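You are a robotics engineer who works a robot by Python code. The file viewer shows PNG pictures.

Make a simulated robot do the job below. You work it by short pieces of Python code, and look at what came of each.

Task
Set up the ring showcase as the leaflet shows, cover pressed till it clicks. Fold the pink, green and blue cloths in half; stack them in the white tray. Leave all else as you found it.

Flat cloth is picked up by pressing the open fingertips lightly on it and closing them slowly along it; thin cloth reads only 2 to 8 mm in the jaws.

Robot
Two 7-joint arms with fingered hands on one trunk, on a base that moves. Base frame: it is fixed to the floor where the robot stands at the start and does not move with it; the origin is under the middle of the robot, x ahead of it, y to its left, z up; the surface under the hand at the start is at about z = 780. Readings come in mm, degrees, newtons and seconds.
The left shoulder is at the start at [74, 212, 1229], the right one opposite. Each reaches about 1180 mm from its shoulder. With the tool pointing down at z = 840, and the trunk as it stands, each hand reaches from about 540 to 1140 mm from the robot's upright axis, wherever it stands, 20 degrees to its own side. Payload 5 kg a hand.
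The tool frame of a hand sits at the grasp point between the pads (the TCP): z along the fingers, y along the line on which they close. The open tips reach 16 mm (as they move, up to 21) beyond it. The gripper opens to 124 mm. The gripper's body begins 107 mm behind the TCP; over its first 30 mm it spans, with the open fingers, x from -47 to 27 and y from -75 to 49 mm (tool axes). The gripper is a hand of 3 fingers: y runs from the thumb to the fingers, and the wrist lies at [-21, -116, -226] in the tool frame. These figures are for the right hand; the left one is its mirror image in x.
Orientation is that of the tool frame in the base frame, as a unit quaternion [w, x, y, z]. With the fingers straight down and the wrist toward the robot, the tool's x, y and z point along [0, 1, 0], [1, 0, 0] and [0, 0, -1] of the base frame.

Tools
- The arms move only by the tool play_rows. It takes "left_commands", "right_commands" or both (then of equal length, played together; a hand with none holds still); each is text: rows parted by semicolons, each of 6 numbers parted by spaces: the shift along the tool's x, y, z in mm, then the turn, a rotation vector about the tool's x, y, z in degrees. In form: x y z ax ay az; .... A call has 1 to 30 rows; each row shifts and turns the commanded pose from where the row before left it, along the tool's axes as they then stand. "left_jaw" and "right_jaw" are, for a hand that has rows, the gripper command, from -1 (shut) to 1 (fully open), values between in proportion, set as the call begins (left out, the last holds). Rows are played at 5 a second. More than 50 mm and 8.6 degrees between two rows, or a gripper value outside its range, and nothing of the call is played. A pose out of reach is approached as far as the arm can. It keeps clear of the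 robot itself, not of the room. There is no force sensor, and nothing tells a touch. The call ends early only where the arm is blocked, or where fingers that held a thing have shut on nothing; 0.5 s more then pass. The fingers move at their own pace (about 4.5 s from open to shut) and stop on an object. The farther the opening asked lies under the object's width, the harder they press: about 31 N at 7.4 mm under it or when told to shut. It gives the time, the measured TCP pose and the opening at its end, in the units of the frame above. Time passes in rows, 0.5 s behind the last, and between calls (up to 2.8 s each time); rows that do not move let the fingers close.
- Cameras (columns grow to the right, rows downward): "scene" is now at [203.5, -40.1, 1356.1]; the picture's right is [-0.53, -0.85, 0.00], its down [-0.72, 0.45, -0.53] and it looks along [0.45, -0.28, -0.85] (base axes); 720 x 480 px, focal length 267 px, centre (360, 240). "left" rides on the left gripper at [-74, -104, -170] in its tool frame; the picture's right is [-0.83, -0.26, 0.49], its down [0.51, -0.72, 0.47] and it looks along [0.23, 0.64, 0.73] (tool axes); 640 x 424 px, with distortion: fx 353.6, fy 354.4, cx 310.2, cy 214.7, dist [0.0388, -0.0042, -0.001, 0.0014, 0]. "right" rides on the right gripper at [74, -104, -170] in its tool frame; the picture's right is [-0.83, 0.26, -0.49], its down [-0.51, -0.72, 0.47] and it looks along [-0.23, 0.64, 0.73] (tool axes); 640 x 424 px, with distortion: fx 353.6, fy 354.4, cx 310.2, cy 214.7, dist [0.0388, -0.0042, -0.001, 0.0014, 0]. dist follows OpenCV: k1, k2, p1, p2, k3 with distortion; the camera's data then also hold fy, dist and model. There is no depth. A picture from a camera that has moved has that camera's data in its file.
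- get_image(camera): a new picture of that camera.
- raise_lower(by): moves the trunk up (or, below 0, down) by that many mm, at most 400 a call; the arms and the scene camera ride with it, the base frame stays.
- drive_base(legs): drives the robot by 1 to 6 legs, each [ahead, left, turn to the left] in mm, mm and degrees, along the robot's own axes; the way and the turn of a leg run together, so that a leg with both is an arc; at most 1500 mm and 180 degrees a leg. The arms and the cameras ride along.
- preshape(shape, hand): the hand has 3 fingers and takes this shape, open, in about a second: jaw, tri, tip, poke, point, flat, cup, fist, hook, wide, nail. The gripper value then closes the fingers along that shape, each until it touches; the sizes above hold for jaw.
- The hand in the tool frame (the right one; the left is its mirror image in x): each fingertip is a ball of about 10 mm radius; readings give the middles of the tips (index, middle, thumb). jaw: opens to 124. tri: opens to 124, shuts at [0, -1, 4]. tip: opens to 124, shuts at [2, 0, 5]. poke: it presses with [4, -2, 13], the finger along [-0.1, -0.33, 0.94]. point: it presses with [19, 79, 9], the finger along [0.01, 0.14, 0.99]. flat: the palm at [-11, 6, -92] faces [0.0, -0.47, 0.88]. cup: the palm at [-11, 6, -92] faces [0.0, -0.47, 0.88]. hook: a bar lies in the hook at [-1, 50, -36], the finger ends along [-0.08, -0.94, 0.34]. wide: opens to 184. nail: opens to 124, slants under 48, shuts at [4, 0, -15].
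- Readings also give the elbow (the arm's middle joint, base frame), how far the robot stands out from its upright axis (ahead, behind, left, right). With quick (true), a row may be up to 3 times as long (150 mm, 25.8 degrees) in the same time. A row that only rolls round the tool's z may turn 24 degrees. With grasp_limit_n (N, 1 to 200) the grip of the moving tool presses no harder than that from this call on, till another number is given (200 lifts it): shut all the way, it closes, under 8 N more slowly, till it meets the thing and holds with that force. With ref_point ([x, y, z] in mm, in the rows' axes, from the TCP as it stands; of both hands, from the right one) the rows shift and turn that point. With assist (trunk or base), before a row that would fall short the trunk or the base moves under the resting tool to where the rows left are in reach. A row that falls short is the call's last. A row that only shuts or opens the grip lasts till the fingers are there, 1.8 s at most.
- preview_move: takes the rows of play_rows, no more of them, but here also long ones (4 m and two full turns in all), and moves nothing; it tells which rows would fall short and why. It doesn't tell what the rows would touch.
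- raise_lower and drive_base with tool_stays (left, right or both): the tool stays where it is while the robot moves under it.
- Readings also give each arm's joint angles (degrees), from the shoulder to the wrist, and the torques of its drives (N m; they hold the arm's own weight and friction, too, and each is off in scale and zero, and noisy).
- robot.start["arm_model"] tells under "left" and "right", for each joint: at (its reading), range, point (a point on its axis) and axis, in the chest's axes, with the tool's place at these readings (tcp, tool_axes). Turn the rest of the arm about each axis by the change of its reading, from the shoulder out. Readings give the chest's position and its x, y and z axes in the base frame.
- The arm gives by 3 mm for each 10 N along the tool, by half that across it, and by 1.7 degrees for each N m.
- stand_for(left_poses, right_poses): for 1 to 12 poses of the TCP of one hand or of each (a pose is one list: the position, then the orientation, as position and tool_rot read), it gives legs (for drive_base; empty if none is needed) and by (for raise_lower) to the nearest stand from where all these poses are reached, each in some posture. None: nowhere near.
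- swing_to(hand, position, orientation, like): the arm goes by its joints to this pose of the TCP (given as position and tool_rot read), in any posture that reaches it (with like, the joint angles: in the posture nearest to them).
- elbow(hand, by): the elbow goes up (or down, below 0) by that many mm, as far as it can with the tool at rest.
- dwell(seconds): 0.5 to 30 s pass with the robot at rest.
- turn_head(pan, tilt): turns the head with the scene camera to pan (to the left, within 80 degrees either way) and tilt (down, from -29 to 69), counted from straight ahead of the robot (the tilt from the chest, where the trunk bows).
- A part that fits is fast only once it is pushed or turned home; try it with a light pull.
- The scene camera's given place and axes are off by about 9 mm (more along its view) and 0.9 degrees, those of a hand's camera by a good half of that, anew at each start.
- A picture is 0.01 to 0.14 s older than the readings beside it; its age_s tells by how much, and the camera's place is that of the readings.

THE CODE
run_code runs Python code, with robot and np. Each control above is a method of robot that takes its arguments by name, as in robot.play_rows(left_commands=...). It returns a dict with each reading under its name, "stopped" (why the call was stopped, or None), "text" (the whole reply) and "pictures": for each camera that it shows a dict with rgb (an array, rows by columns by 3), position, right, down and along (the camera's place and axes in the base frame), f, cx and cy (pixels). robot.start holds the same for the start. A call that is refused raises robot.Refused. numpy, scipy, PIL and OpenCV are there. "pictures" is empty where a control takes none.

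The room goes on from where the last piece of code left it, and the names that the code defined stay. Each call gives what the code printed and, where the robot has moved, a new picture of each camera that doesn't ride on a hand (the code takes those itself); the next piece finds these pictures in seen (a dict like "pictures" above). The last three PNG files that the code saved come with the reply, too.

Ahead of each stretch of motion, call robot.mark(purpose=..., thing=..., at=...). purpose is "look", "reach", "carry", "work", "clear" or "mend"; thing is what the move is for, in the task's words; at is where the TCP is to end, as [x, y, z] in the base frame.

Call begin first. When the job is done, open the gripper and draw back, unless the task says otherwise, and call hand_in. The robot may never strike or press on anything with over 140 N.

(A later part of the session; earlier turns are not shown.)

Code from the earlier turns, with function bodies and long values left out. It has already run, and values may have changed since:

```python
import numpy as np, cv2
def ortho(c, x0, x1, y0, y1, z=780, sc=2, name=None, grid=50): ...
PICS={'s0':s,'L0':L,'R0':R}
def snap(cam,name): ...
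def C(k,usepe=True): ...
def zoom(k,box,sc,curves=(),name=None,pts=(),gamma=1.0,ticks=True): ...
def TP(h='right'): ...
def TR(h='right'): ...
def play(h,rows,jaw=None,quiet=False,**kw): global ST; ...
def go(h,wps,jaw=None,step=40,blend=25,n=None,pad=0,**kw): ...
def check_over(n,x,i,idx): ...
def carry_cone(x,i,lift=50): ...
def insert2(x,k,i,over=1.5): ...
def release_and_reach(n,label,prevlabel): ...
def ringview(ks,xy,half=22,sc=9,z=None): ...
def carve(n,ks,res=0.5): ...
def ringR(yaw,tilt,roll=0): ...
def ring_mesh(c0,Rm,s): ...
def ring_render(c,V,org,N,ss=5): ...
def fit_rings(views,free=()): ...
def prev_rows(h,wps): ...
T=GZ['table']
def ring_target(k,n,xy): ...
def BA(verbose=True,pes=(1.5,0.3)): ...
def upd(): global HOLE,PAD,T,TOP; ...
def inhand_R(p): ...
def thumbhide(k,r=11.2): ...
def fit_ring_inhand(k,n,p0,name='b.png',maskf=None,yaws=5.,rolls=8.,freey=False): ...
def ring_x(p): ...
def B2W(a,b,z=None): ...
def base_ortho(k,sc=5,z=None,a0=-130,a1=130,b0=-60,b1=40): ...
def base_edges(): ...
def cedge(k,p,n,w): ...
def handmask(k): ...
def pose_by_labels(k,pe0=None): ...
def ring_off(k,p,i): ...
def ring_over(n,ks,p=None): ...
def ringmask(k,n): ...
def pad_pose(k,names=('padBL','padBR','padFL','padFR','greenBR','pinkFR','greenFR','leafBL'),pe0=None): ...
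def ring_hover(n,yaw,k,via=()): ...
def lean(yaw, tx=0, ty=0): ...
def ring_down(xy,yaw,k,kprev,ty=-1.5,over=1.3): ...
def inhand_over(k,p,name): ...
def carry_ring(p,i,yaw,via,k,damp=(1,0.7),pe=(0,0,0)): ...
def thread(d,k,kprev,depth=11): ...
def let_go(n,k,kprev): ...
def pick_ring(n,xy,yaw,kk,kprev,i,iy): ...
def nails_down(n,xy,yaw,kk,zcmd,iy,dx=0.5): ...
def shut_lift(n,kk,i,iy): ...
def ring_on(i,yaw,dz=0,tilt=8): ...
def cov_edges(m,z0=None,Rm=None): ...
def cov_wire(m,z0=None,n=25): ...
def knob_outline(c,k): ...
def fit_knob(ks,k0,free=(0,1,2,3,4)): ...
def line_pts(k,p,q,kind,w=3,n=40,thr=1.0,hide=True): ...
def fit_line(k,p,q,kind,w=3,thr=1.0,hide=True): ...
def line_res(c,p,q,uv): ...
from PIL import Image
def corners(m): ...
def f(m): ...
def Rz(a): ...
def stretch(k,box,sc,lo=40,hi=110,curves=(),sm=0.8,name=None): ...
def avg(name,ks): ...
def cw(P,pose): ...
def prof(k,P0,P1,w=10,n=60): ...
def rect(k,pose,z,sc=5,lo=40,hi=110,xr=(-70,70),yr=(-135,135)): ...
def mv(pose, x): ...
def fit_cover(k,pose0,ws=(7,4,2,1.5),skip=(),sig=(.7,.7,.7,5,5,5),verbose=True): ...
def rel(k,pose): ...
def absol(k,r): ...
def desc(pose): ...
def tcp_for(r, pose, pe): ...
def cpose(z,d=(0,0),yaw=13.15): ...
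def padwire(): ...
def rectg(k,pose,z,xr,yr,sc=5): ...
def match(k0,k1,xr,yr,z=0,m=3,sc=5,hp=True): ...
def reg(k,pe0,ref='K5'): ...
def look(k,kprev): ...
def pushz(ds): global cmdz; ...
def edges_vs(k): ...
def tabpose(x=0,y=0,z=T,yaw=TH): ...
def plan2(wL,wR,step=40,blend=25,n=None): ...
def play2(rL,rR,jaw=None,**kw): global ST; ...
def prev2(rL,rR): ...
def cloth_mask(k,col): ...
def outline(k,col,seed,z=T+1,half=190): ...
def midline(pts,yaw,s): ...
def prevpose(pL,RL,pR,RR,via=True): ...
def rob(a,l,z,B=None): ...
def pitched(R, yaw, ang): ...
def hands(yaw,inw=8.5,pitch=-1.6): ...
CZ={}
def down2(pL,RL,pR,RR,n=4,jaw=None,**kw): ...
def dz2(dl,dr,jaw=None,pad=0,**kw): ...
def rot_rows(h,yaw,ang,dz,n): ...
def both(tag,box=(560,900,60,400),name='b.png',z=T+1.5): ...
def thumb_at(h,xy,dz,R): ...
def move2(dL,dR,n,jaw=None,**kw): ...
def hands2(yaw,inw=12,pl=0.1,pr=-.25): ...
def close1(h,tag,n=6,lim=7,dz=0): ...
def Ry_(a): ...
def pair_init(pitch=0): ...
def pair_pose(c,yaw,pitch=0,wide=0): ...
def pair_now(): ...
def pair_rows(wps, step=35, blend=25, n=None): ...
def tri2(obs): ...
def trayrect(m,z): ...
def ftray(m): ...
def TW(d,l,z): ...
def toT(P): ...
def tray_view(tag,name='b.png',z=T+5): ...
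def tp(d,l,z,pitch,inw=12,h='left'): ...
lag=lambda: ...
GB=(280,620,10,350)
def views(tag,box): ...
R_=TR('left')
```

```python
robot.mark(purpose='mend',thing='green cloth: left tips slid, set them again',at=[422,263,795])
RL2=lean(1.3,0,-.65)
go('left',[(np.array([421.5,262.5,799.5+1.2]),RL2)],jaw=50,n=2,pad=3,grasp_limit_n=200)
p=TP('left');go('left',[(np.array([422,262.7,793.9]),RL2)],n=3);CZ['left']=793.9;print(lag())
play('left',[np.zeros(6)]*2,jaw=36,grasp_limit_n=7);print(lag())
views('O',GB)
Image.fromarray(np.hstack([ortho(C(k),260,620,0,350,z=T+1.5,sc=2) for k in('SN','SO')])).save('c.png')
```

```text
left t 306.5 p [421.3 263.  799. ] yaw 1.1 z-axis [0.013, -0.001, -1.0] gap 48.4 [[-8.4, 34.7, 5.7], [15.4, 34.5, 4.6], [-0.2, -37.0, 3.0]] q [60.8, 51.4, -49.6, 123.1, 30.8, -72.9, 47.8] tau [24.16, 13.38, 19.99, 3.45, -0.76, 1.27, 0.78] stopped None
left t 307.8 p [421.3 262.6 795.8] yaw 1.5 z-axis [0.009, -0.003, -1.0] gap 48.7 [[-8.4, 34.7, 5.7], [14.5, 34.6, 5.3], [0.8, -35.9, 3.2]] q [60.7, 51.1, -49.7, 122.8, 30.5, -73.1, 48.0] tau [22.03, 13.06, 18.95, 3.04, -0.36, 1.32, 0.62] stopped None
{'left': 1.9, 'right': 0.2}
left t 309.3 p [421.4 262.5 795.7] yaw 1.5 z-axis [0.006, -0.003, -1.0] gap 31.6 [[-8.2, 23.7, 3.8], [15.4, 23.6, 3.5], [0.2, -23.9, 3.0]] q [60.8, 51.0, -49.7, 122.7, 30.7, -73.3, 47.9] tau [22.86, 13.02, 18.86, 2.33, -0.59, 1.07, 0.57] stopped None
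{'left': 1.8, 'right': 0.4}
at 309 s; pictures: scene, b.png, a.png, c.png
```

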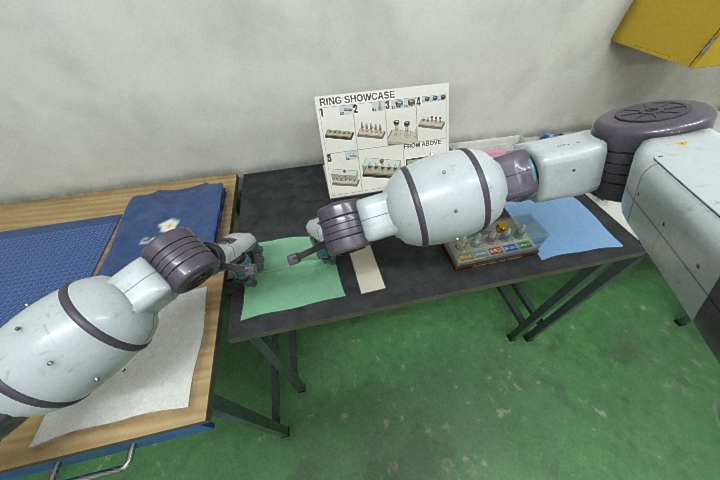

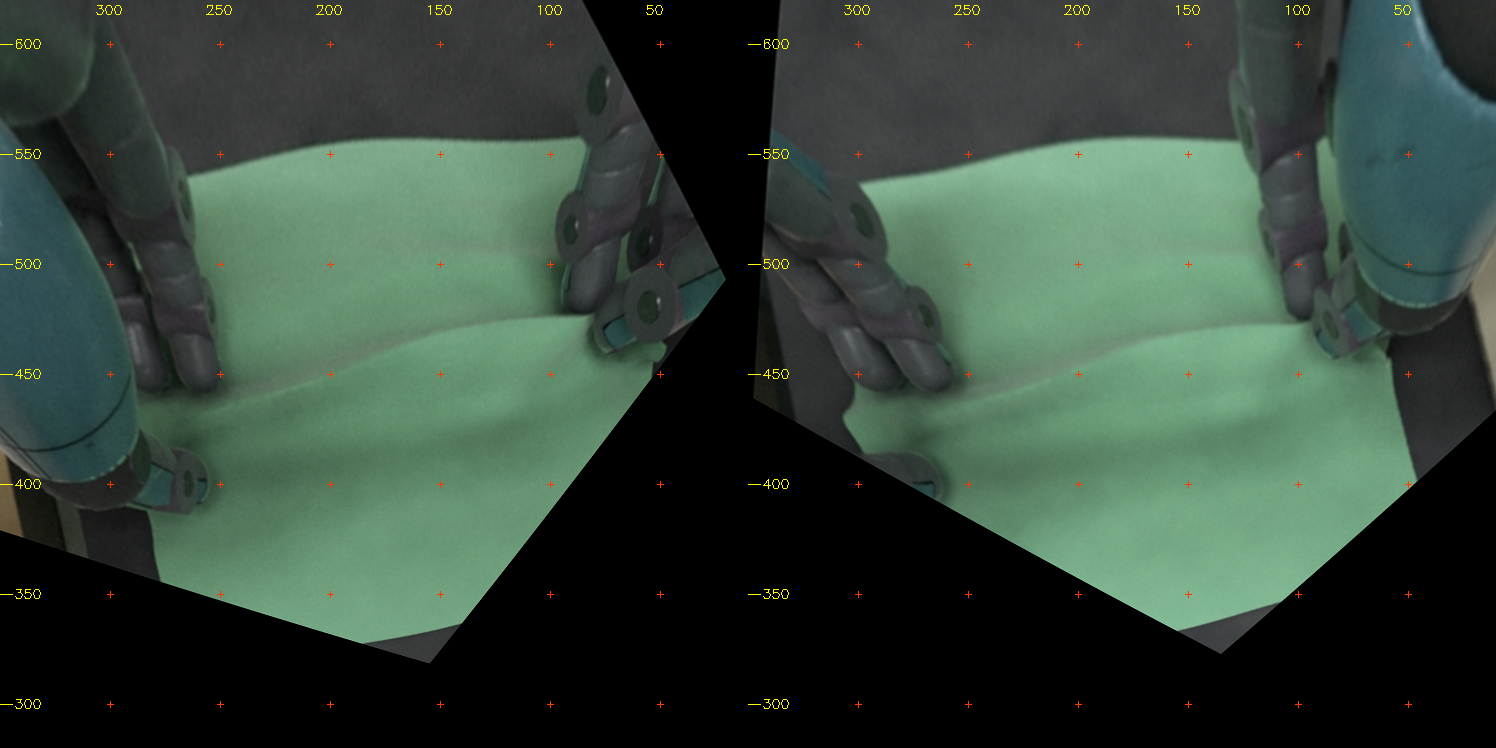

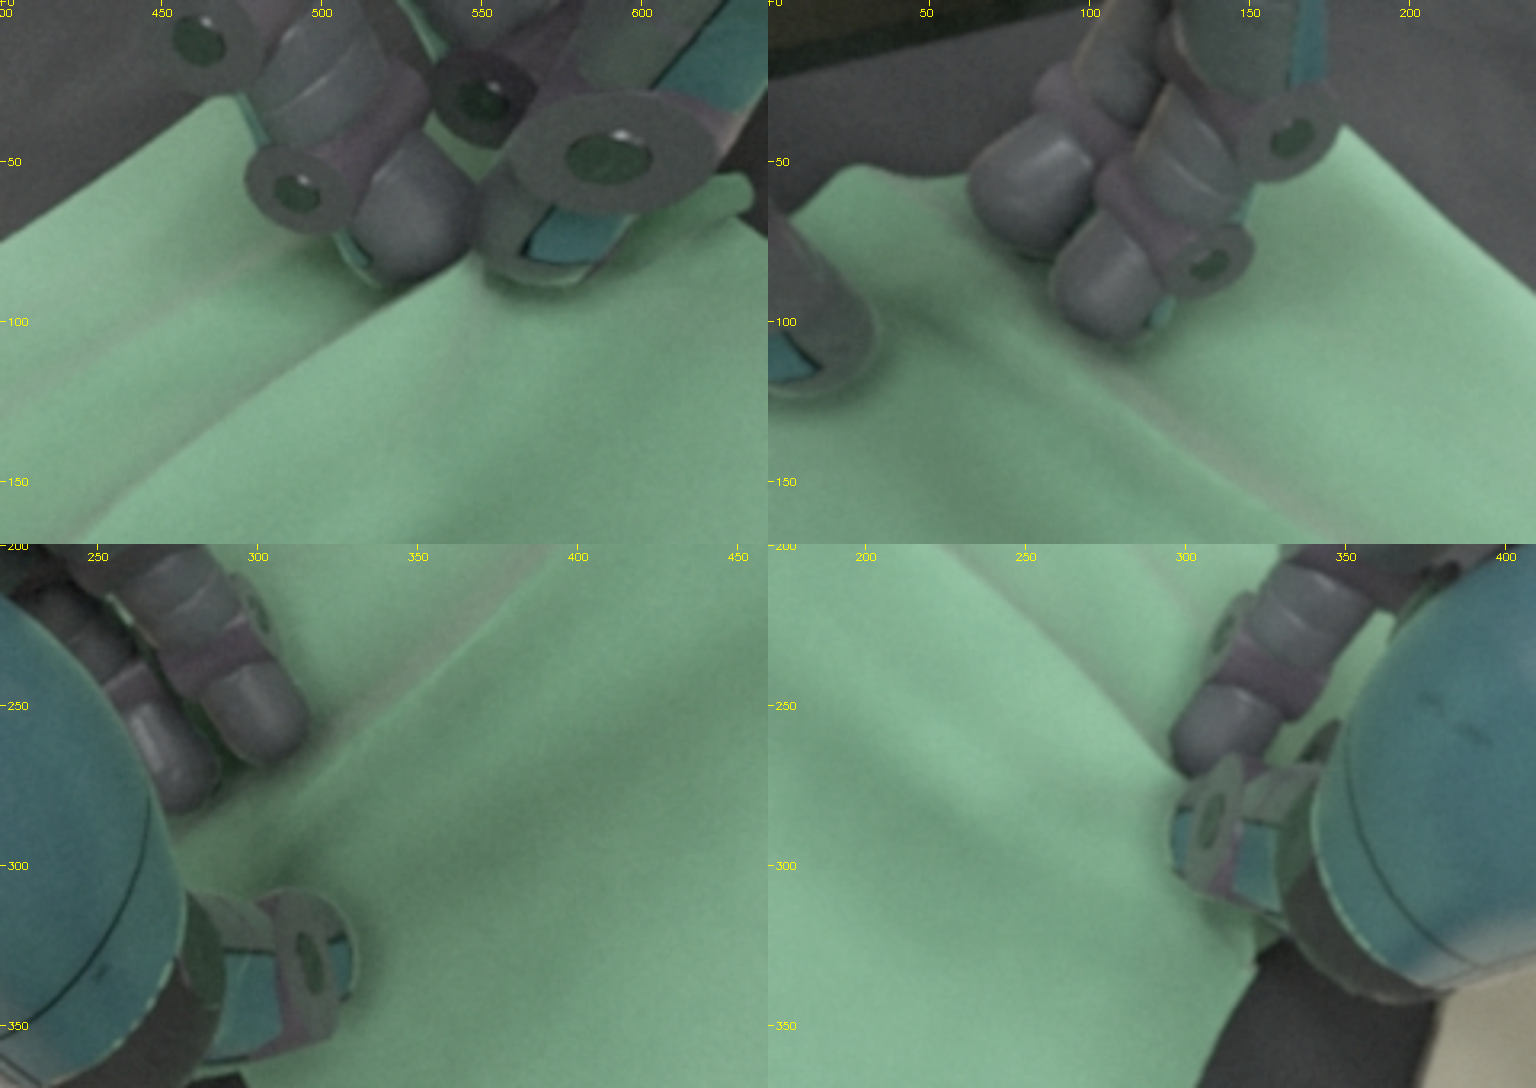

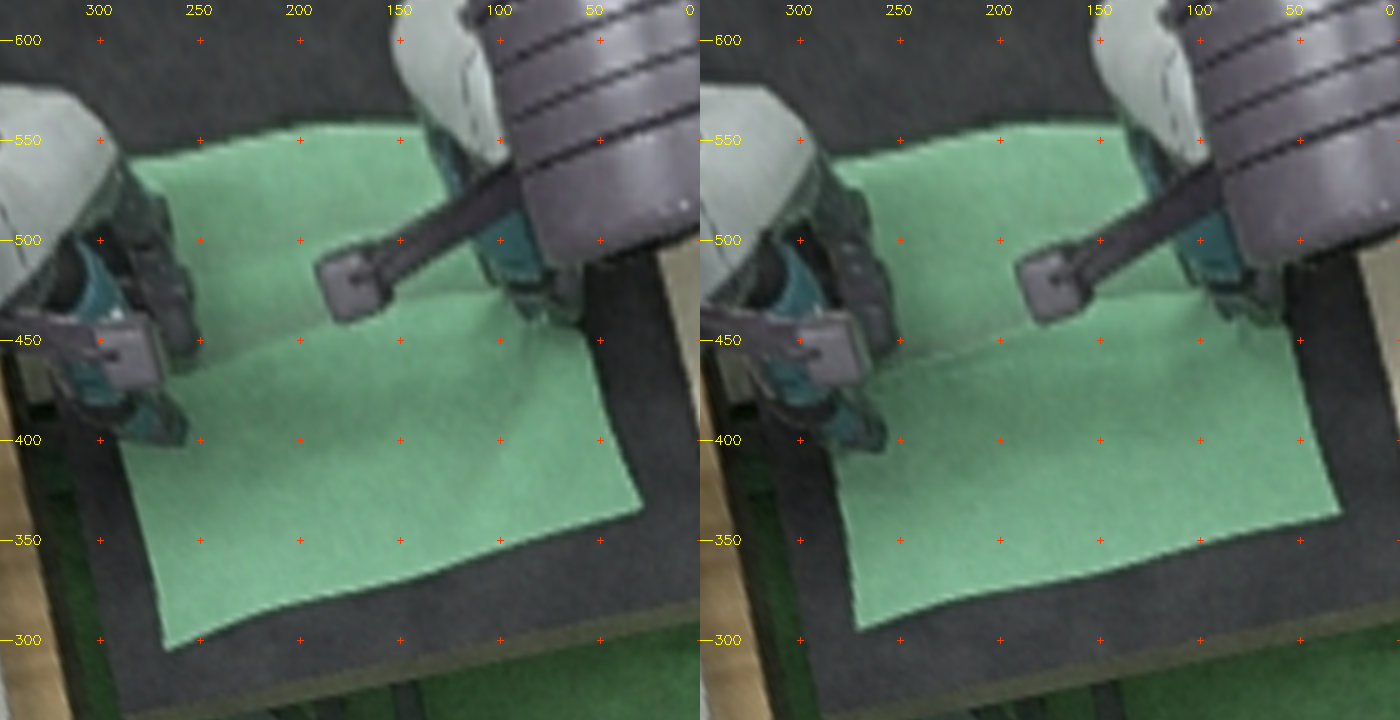

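```python
print(TP('left'),TP('right'),CZ)
views('P',GB)
```

```text
[421.4 262.5 795.7] [456.8  81.7 807.6] {'left': 793.9, 'right': np.float64(807.1999999999999)}
at 309 s; pictures: b.png, a.png
```

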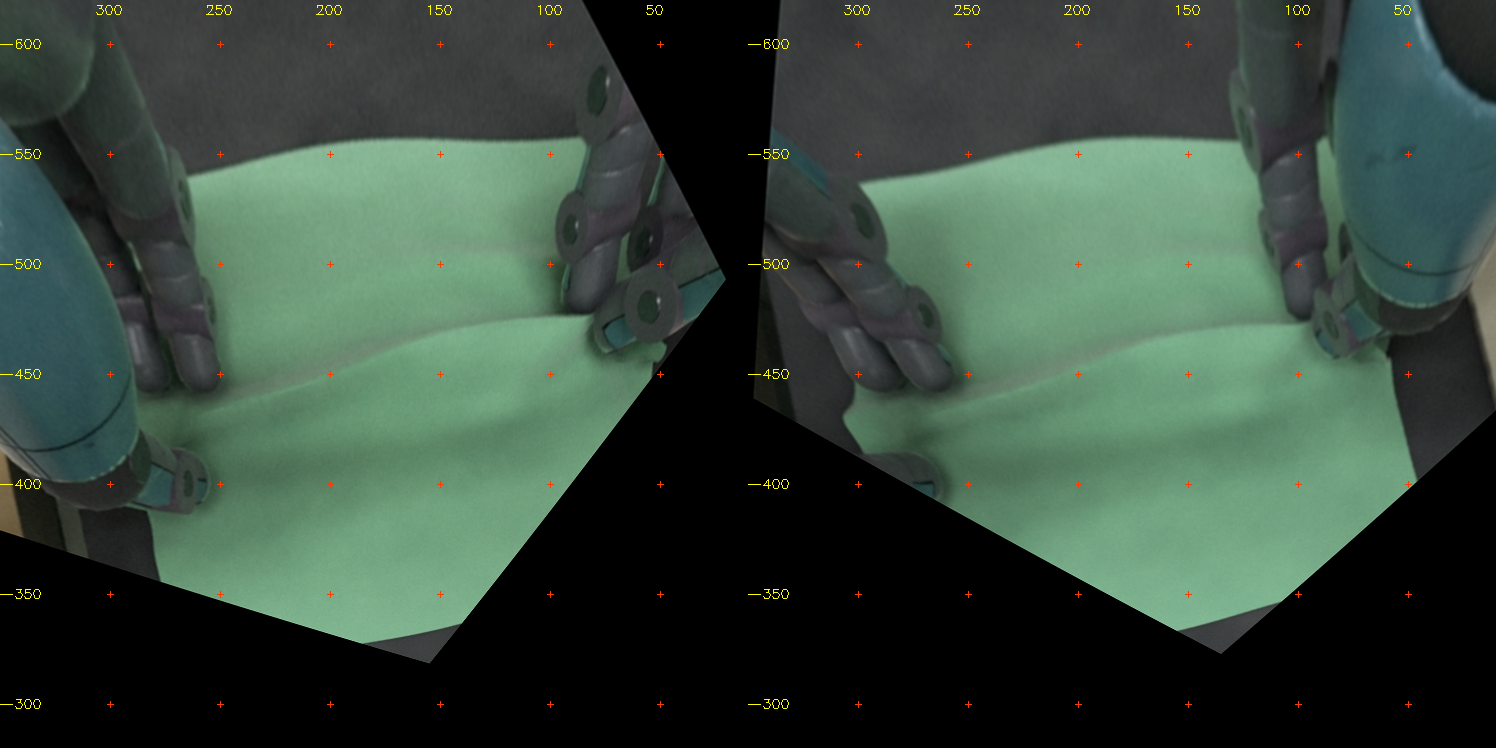

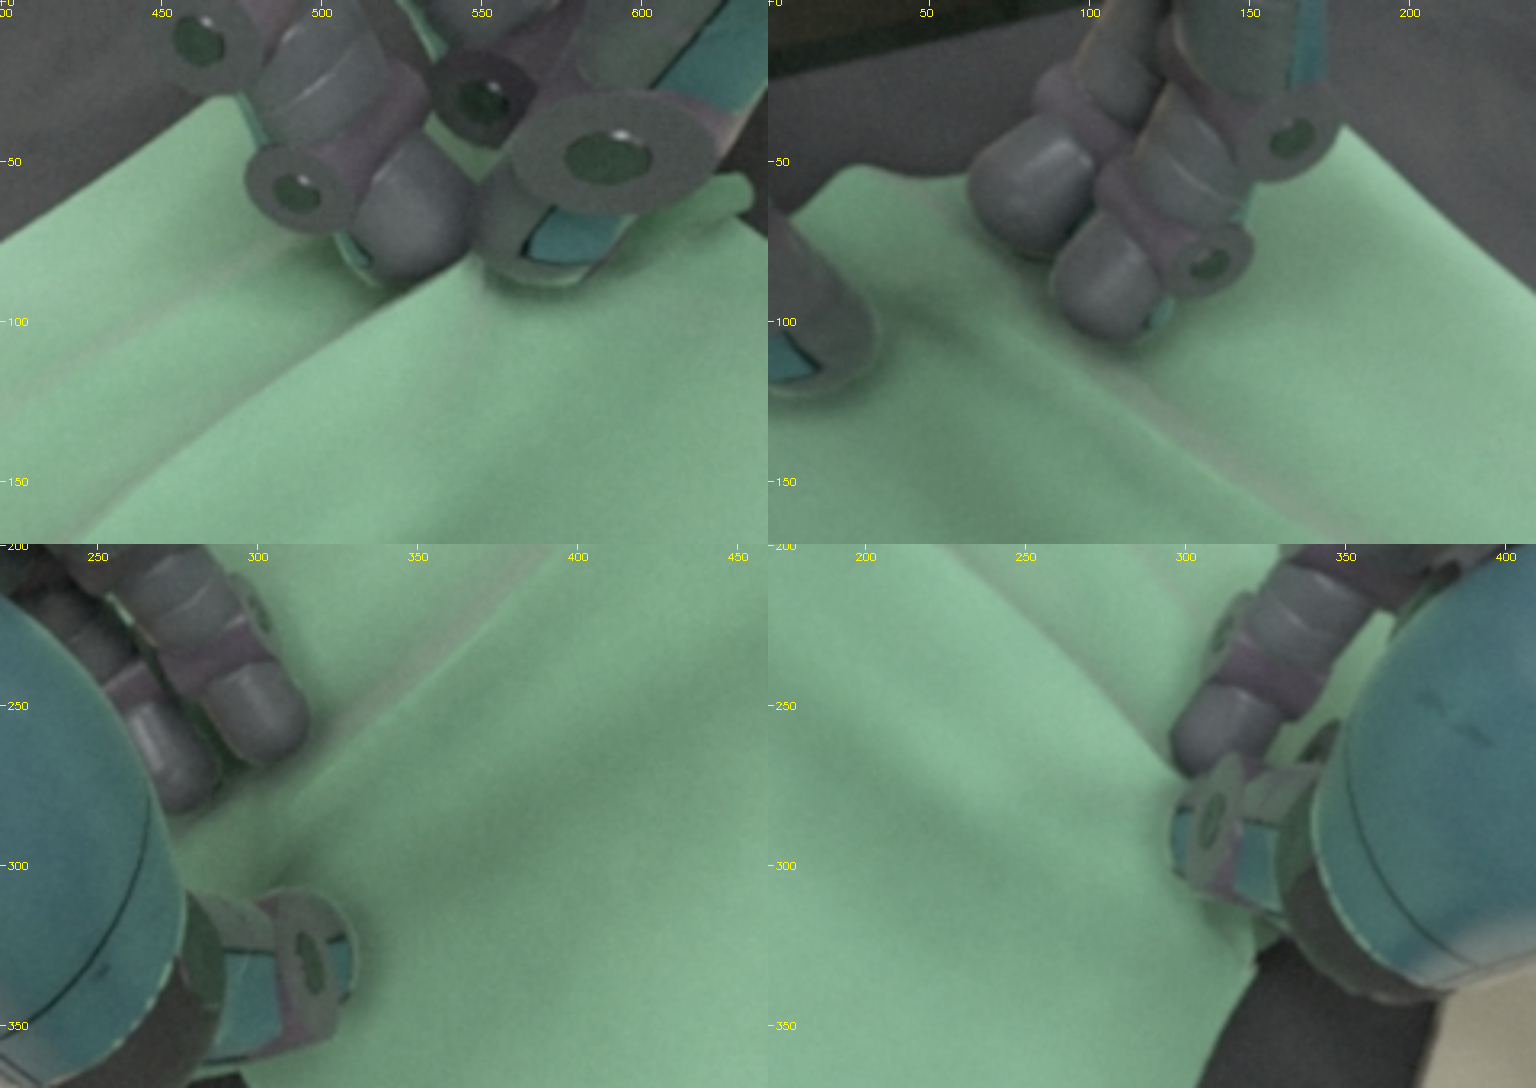

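```python
robot.mark(purpose='work',thing='green cloth',at=[421,262,795])
up=TR('left').T@np.array([0,0,1.])
rows=[np.zeros(6)]*5+[np.r_[up*.2,0,0,0]]*2+[np.zeros(6)]*7
play('left',rows,0,grasp_limit_n=7);CZ['left']+=.4;print(lag())
views('Q',GB)
```

```text
left t 312.6 p [421.6 262.3 794.8] yaw 1.5 z-axis [0.01, -0.001, -1.0] gap 7.6 [[-8.3, 10.7, 3.9], [15.0, 11.8, 4.5], [-1.5, -9.1, 2.1]] q [60.6, 51.0, -49.7, 122.8, 30.5, -73.1, 48.0] tau [22.09, 13.05, 17.79, 4.51, -0.71, 1.1, 0.43] stopped None
{'left': 0.5, 'right': 0.2}
at 313 s; pictures: scene, b.png, a.png
```

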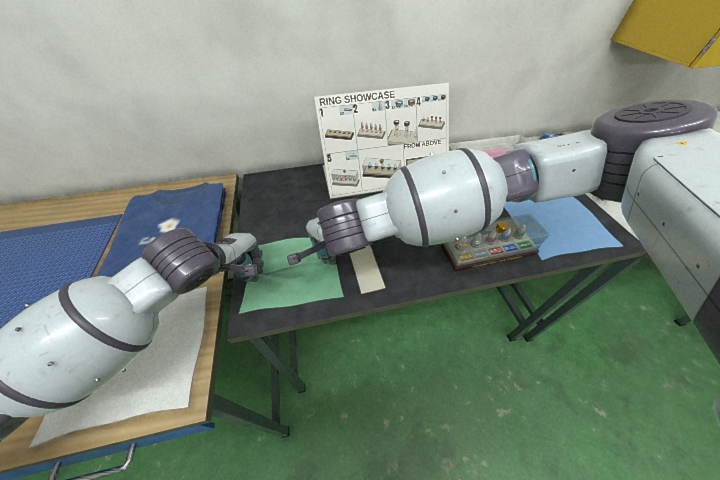

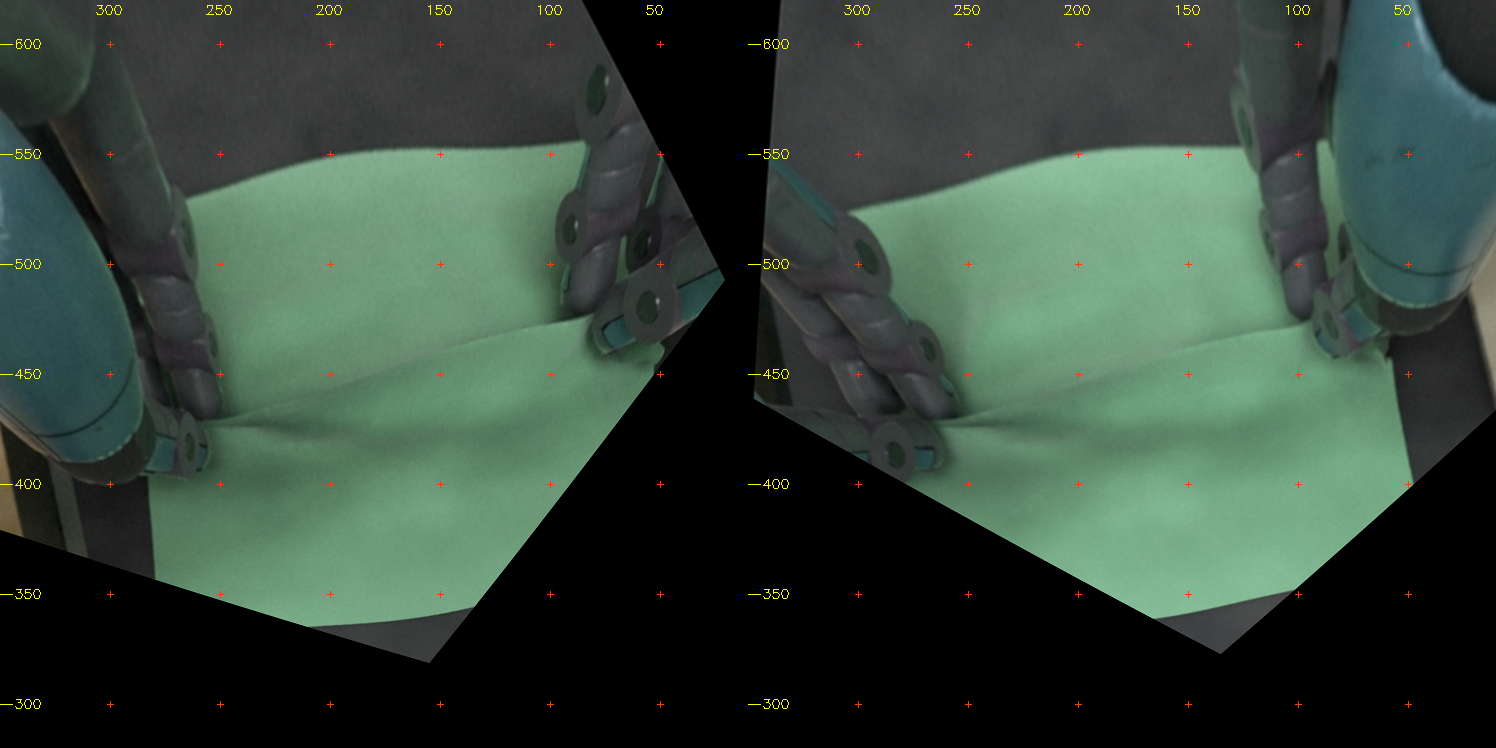

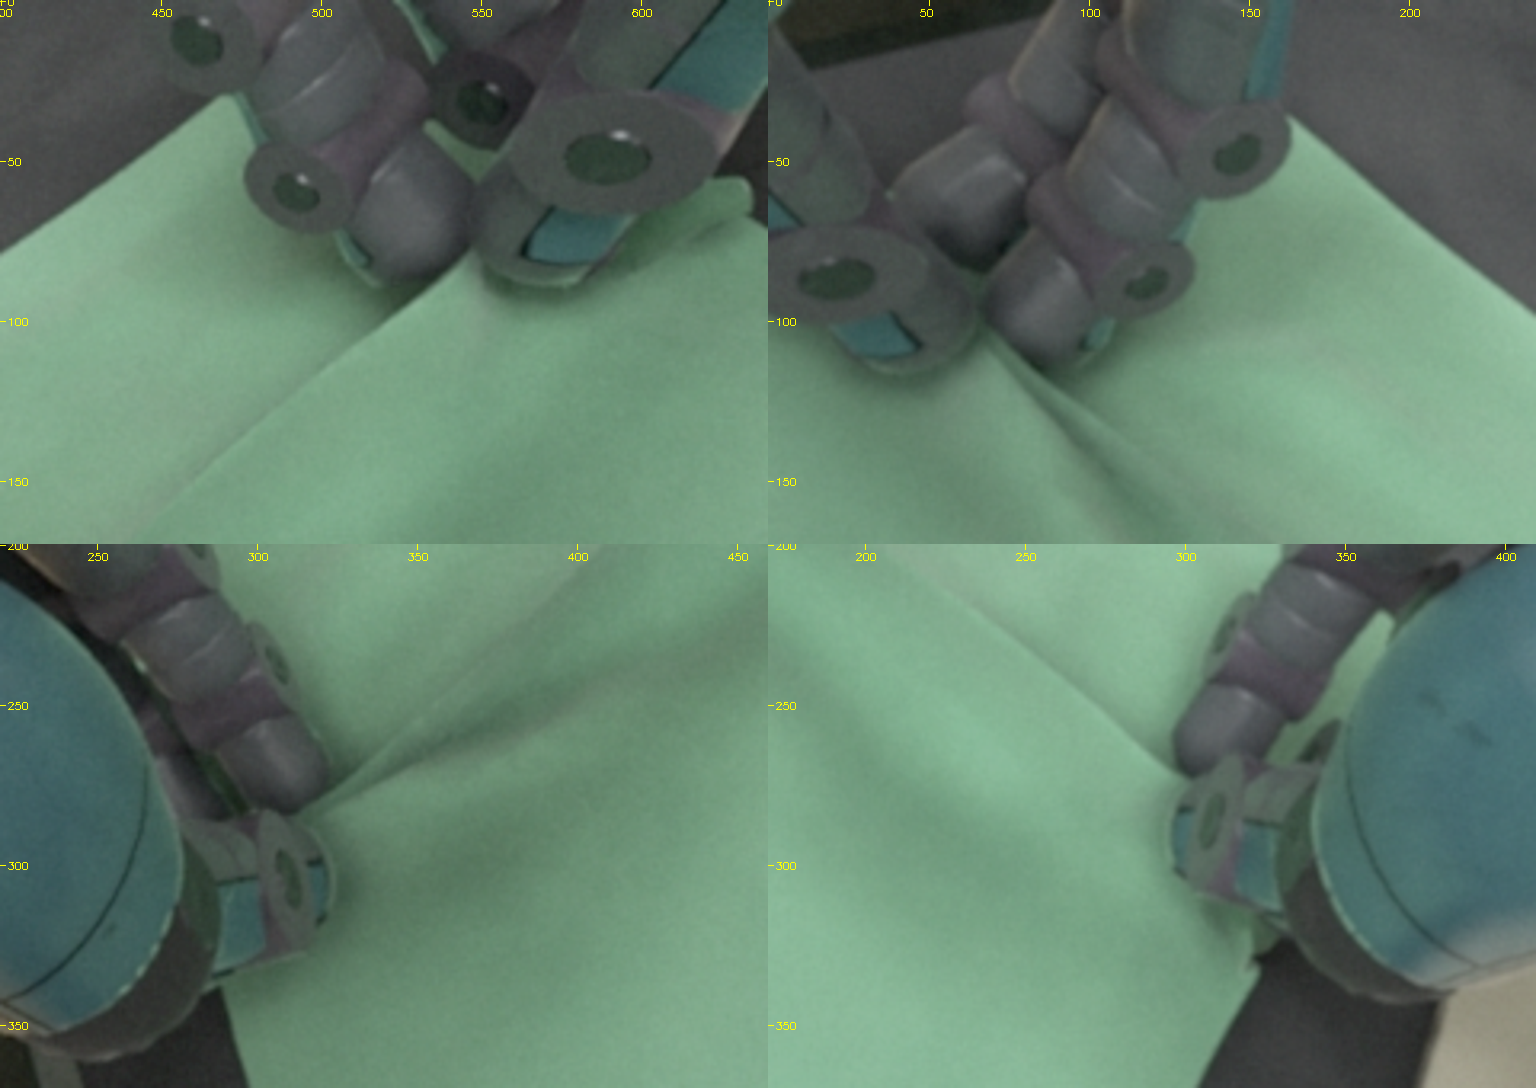

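```python
robot.mark(purpose='carry',thing='green cloth',at=[421,262,808])
up=TR('left').T@np.array([0,0,1.])
rows=[np.zeros(6)]*3+[np.r_[up*d,0,0,0] for d in (2,4,5,3)]
play('left',rows,0,grasp_limit_n=20);CZ['left']+=14;print(lag())
views('R',GB)
```

```text
left t 314.5 p [421.  262.4 808.2] yaw 1.5 z-axis [0.007, -0.001, -1.0] gap 2.0 [[-9.5, 10.3, 4.8], [15.6, 6.1, 2.8], [0.2, -5.7, 1.6]] q [61.4, 51.2, -49.1, 123.6, 31.5, -74.4, 47.9] tau [25.64, 12.44, 20.44, 4.67, -0.98, 1.32, 0.68] stopped None
{'left': -0.1, 'right': 0.2}
at 314 s; pictures: scene, b.png, a.png
```

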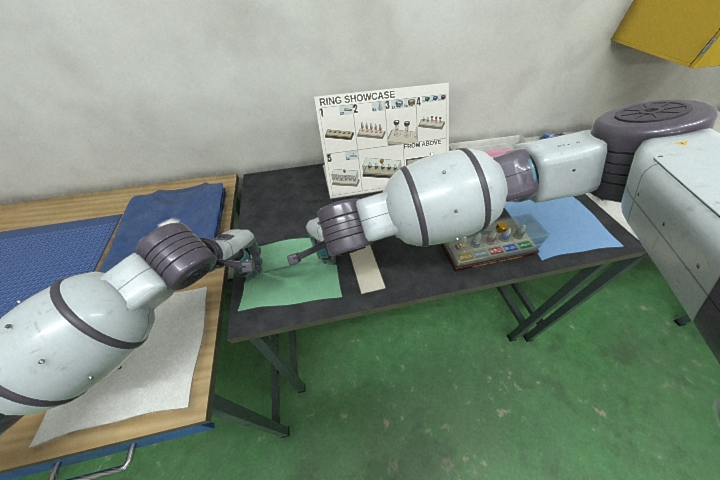

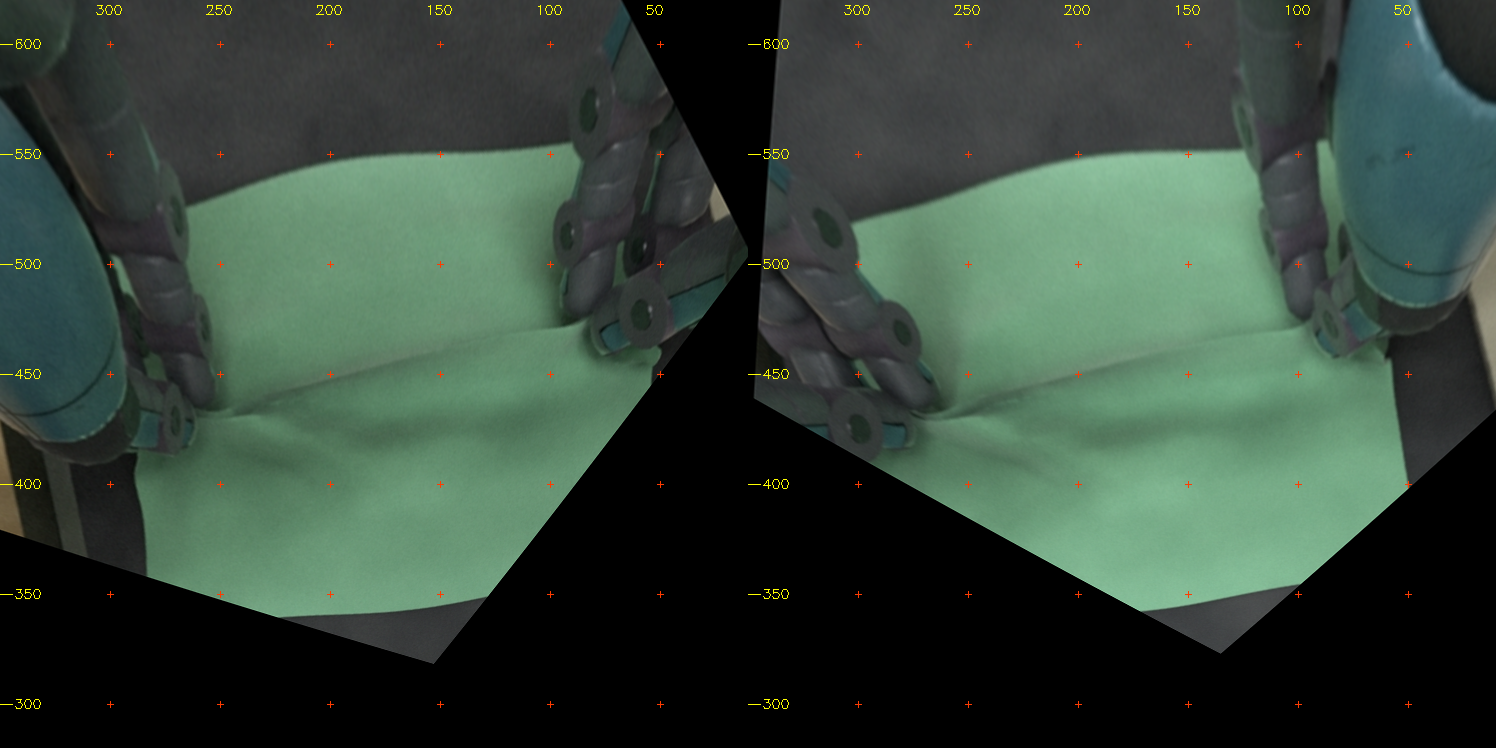

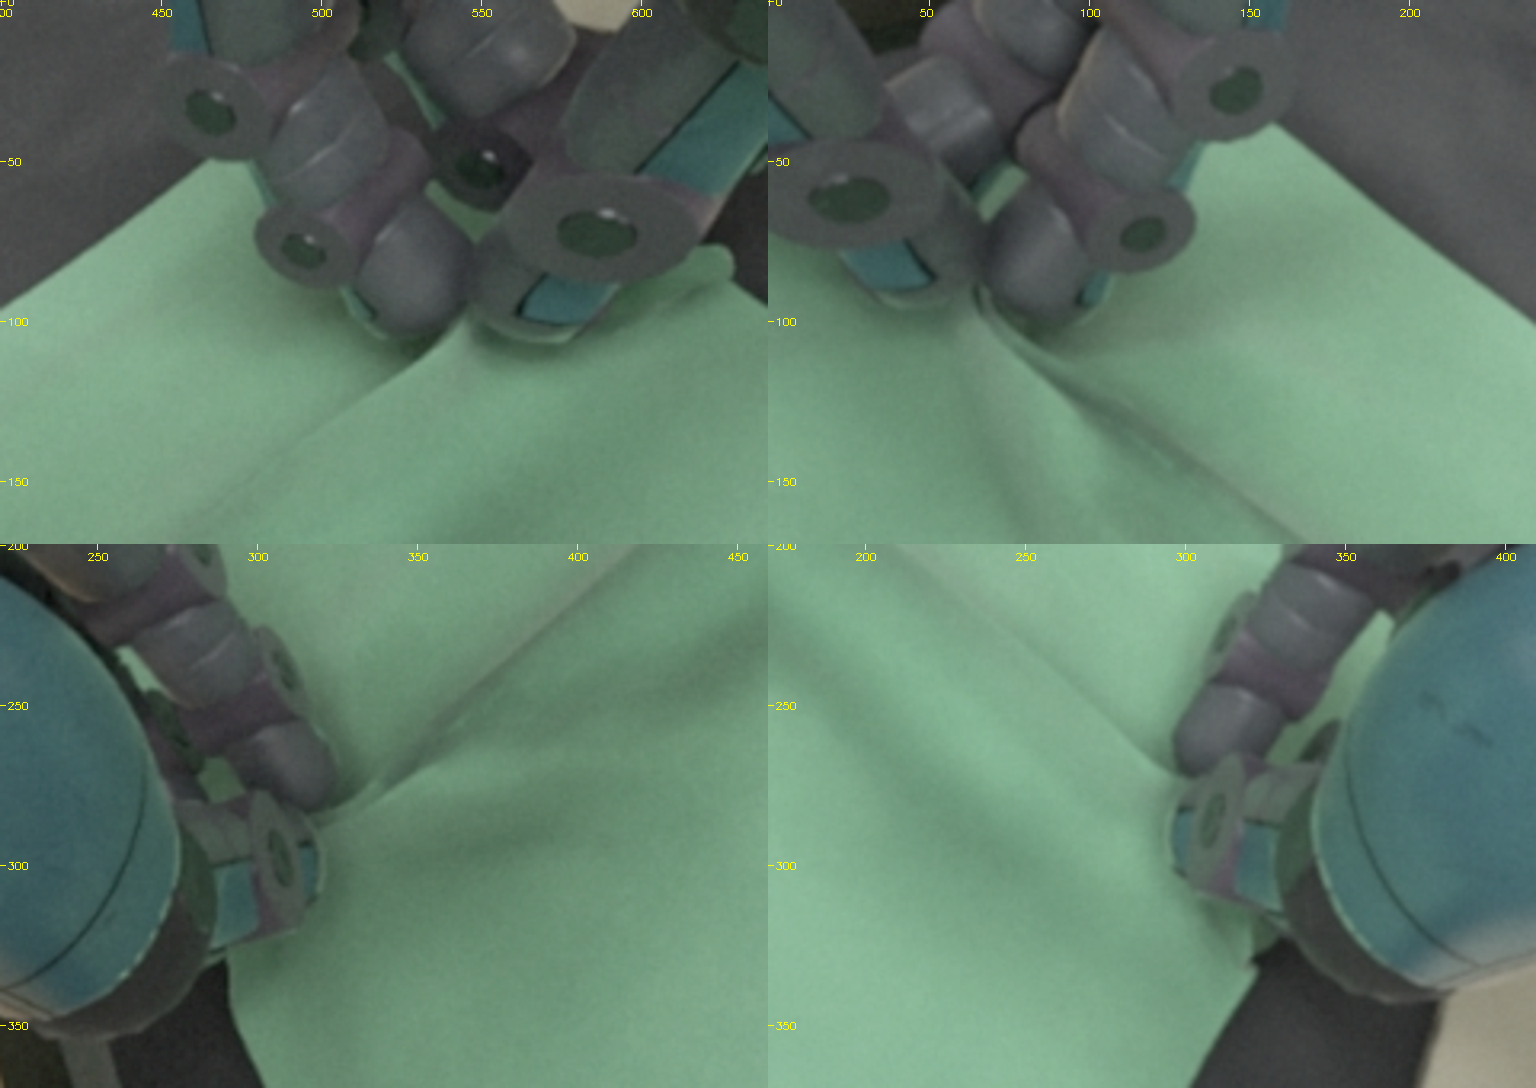

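```python
B=(-174.9,-42.1,11.9)
c,yw,sp=pair_init();print(c,yw,sp)
tgt=rob(822,40,950,B)
rL,rR=pair_rows([(c,yw,0,0),(c+[-3,0,85],yw,0,3),(tgt,10.2,0,6)],step=25,blend=35)
print(len(rL));print(prev2(rL,rR))
robot.mark(purpose='carry',thing='green cloth',at=[float(x) for x in tgt])
play2(rL,rR)
snap('left','La');snap('right','Ra');snap('scene','Sa')
Image.fromarray(np.hstack([PICS['La']['rgb'],PICS['Ra']['rgb']])).save('a.png')
```

```text
[439.  172.1 807.8] 11.27940728803611 184.05675755049037
14
every row is in reach
left fingertips at the last pose, as now bent (base frame): [[615.0, 251.0, 946.0], [611.0, 276.0, 948.0], [600.0, 260.0, 950.0]]
right fingertips at the last pose, as now bent (base frame): [[651.0, 88.0, 945.0], [643.0, 59.0, 947.0], [638.0, 76.0, 948.0]]
{'stopped': None, 'text': 'every row is in reach\nleft fingertips at the last pose, as now bent (base frame): [[615.0, 251.0, 946.0], [611.0, 276.0, 948.0], [600.0, 260.0, 950.0]]\nright fingertips at the last pose, as now bent (base frame): [[651.0, 88.0, 945.0], [643.0, 59.0, 947.0], [638.0, 76.0, 948.0]]', 'every row is in reach': '', 'left fingertips at the last pose, as now bent (base frame)': [[615.0, 251.0, 946.0], [611.0, 276.0, 948.0], [600.0, 260.0, 950.0]], 'right fingertips at the last pose, as now bent (base frame)': [[651.0, 88.0, 945.0], [643.0, 59.0, 947.0], [638.0, 76.0, 948.0]], 'pictures': {}}
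left t 317.8 p [605.4 260.  950.5] yaw 0.5 z-axis [0.008, -0.003, -1.0] gap 3.6 [[-8.7, 7.8, 3.7], [15.8, 6.9, 3.5], [0.1, -9.0, 2.4]] q [83.4, 35.7, -47.7, 100.7, 42.5, -82.2, 34.7] tau [36.65, 5.73, 21.3, 3.9, -0.64, 1.66, 0.72] stopped None
right t 317.8 p [638.   73.5 949.3] yaw 22.0 z-axis [0.002, -0.001, -1.0] gap 0.0 [[9.4, 17.4, 4.7], [-15.1, -1.4, 2.4], [3.7, 1.3, 0.4]] q [120.2, 37.0, -99.1, 100.2, 57.2, -62.1, 63.7] tau [42.26, -0.65, 22.63, 0.38, -1.14, 0.71, 0.38] stopped None
at 318 s; pictures: scene, a.png
```

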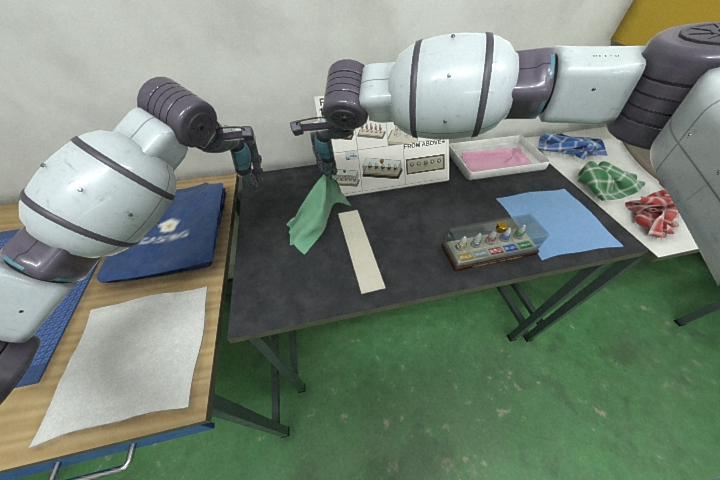

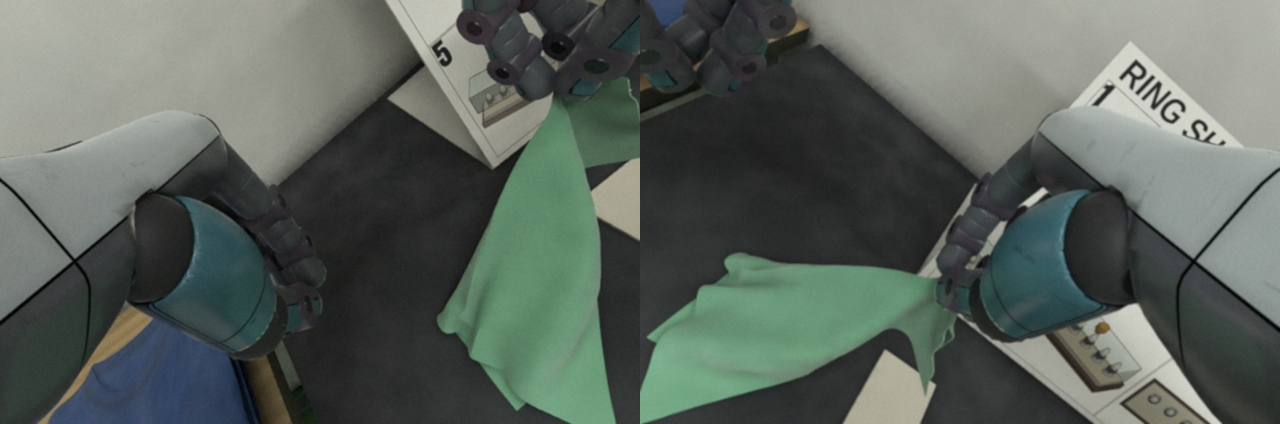

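```python
for i in range(4):
    snap('left',f'La{i}');snap('right',f'Ra{i}');snap('scene',f'Sa{i}')
avg('LA',[f'La{i}' for i in range(4)]);avg('RA',[f'Ra{i}' for i in range(4)]);avg('SA',[f'Sa{i}' for i in range(4)])
Image.fromarray(zoom('LA',(400,60,640,424),3.5,gamma=1.0)).save('a.png')
Image.fromarray(zoom('RA',(0,220,340,424),4,gamma=1.0)).save('b.png')
Image.fromarray(zoom('SA',(230,140,400,300),7,gamma=1.0)).save('c.png')
```

```text
at 319 s; pictures: a.png, b.png, c.png
```

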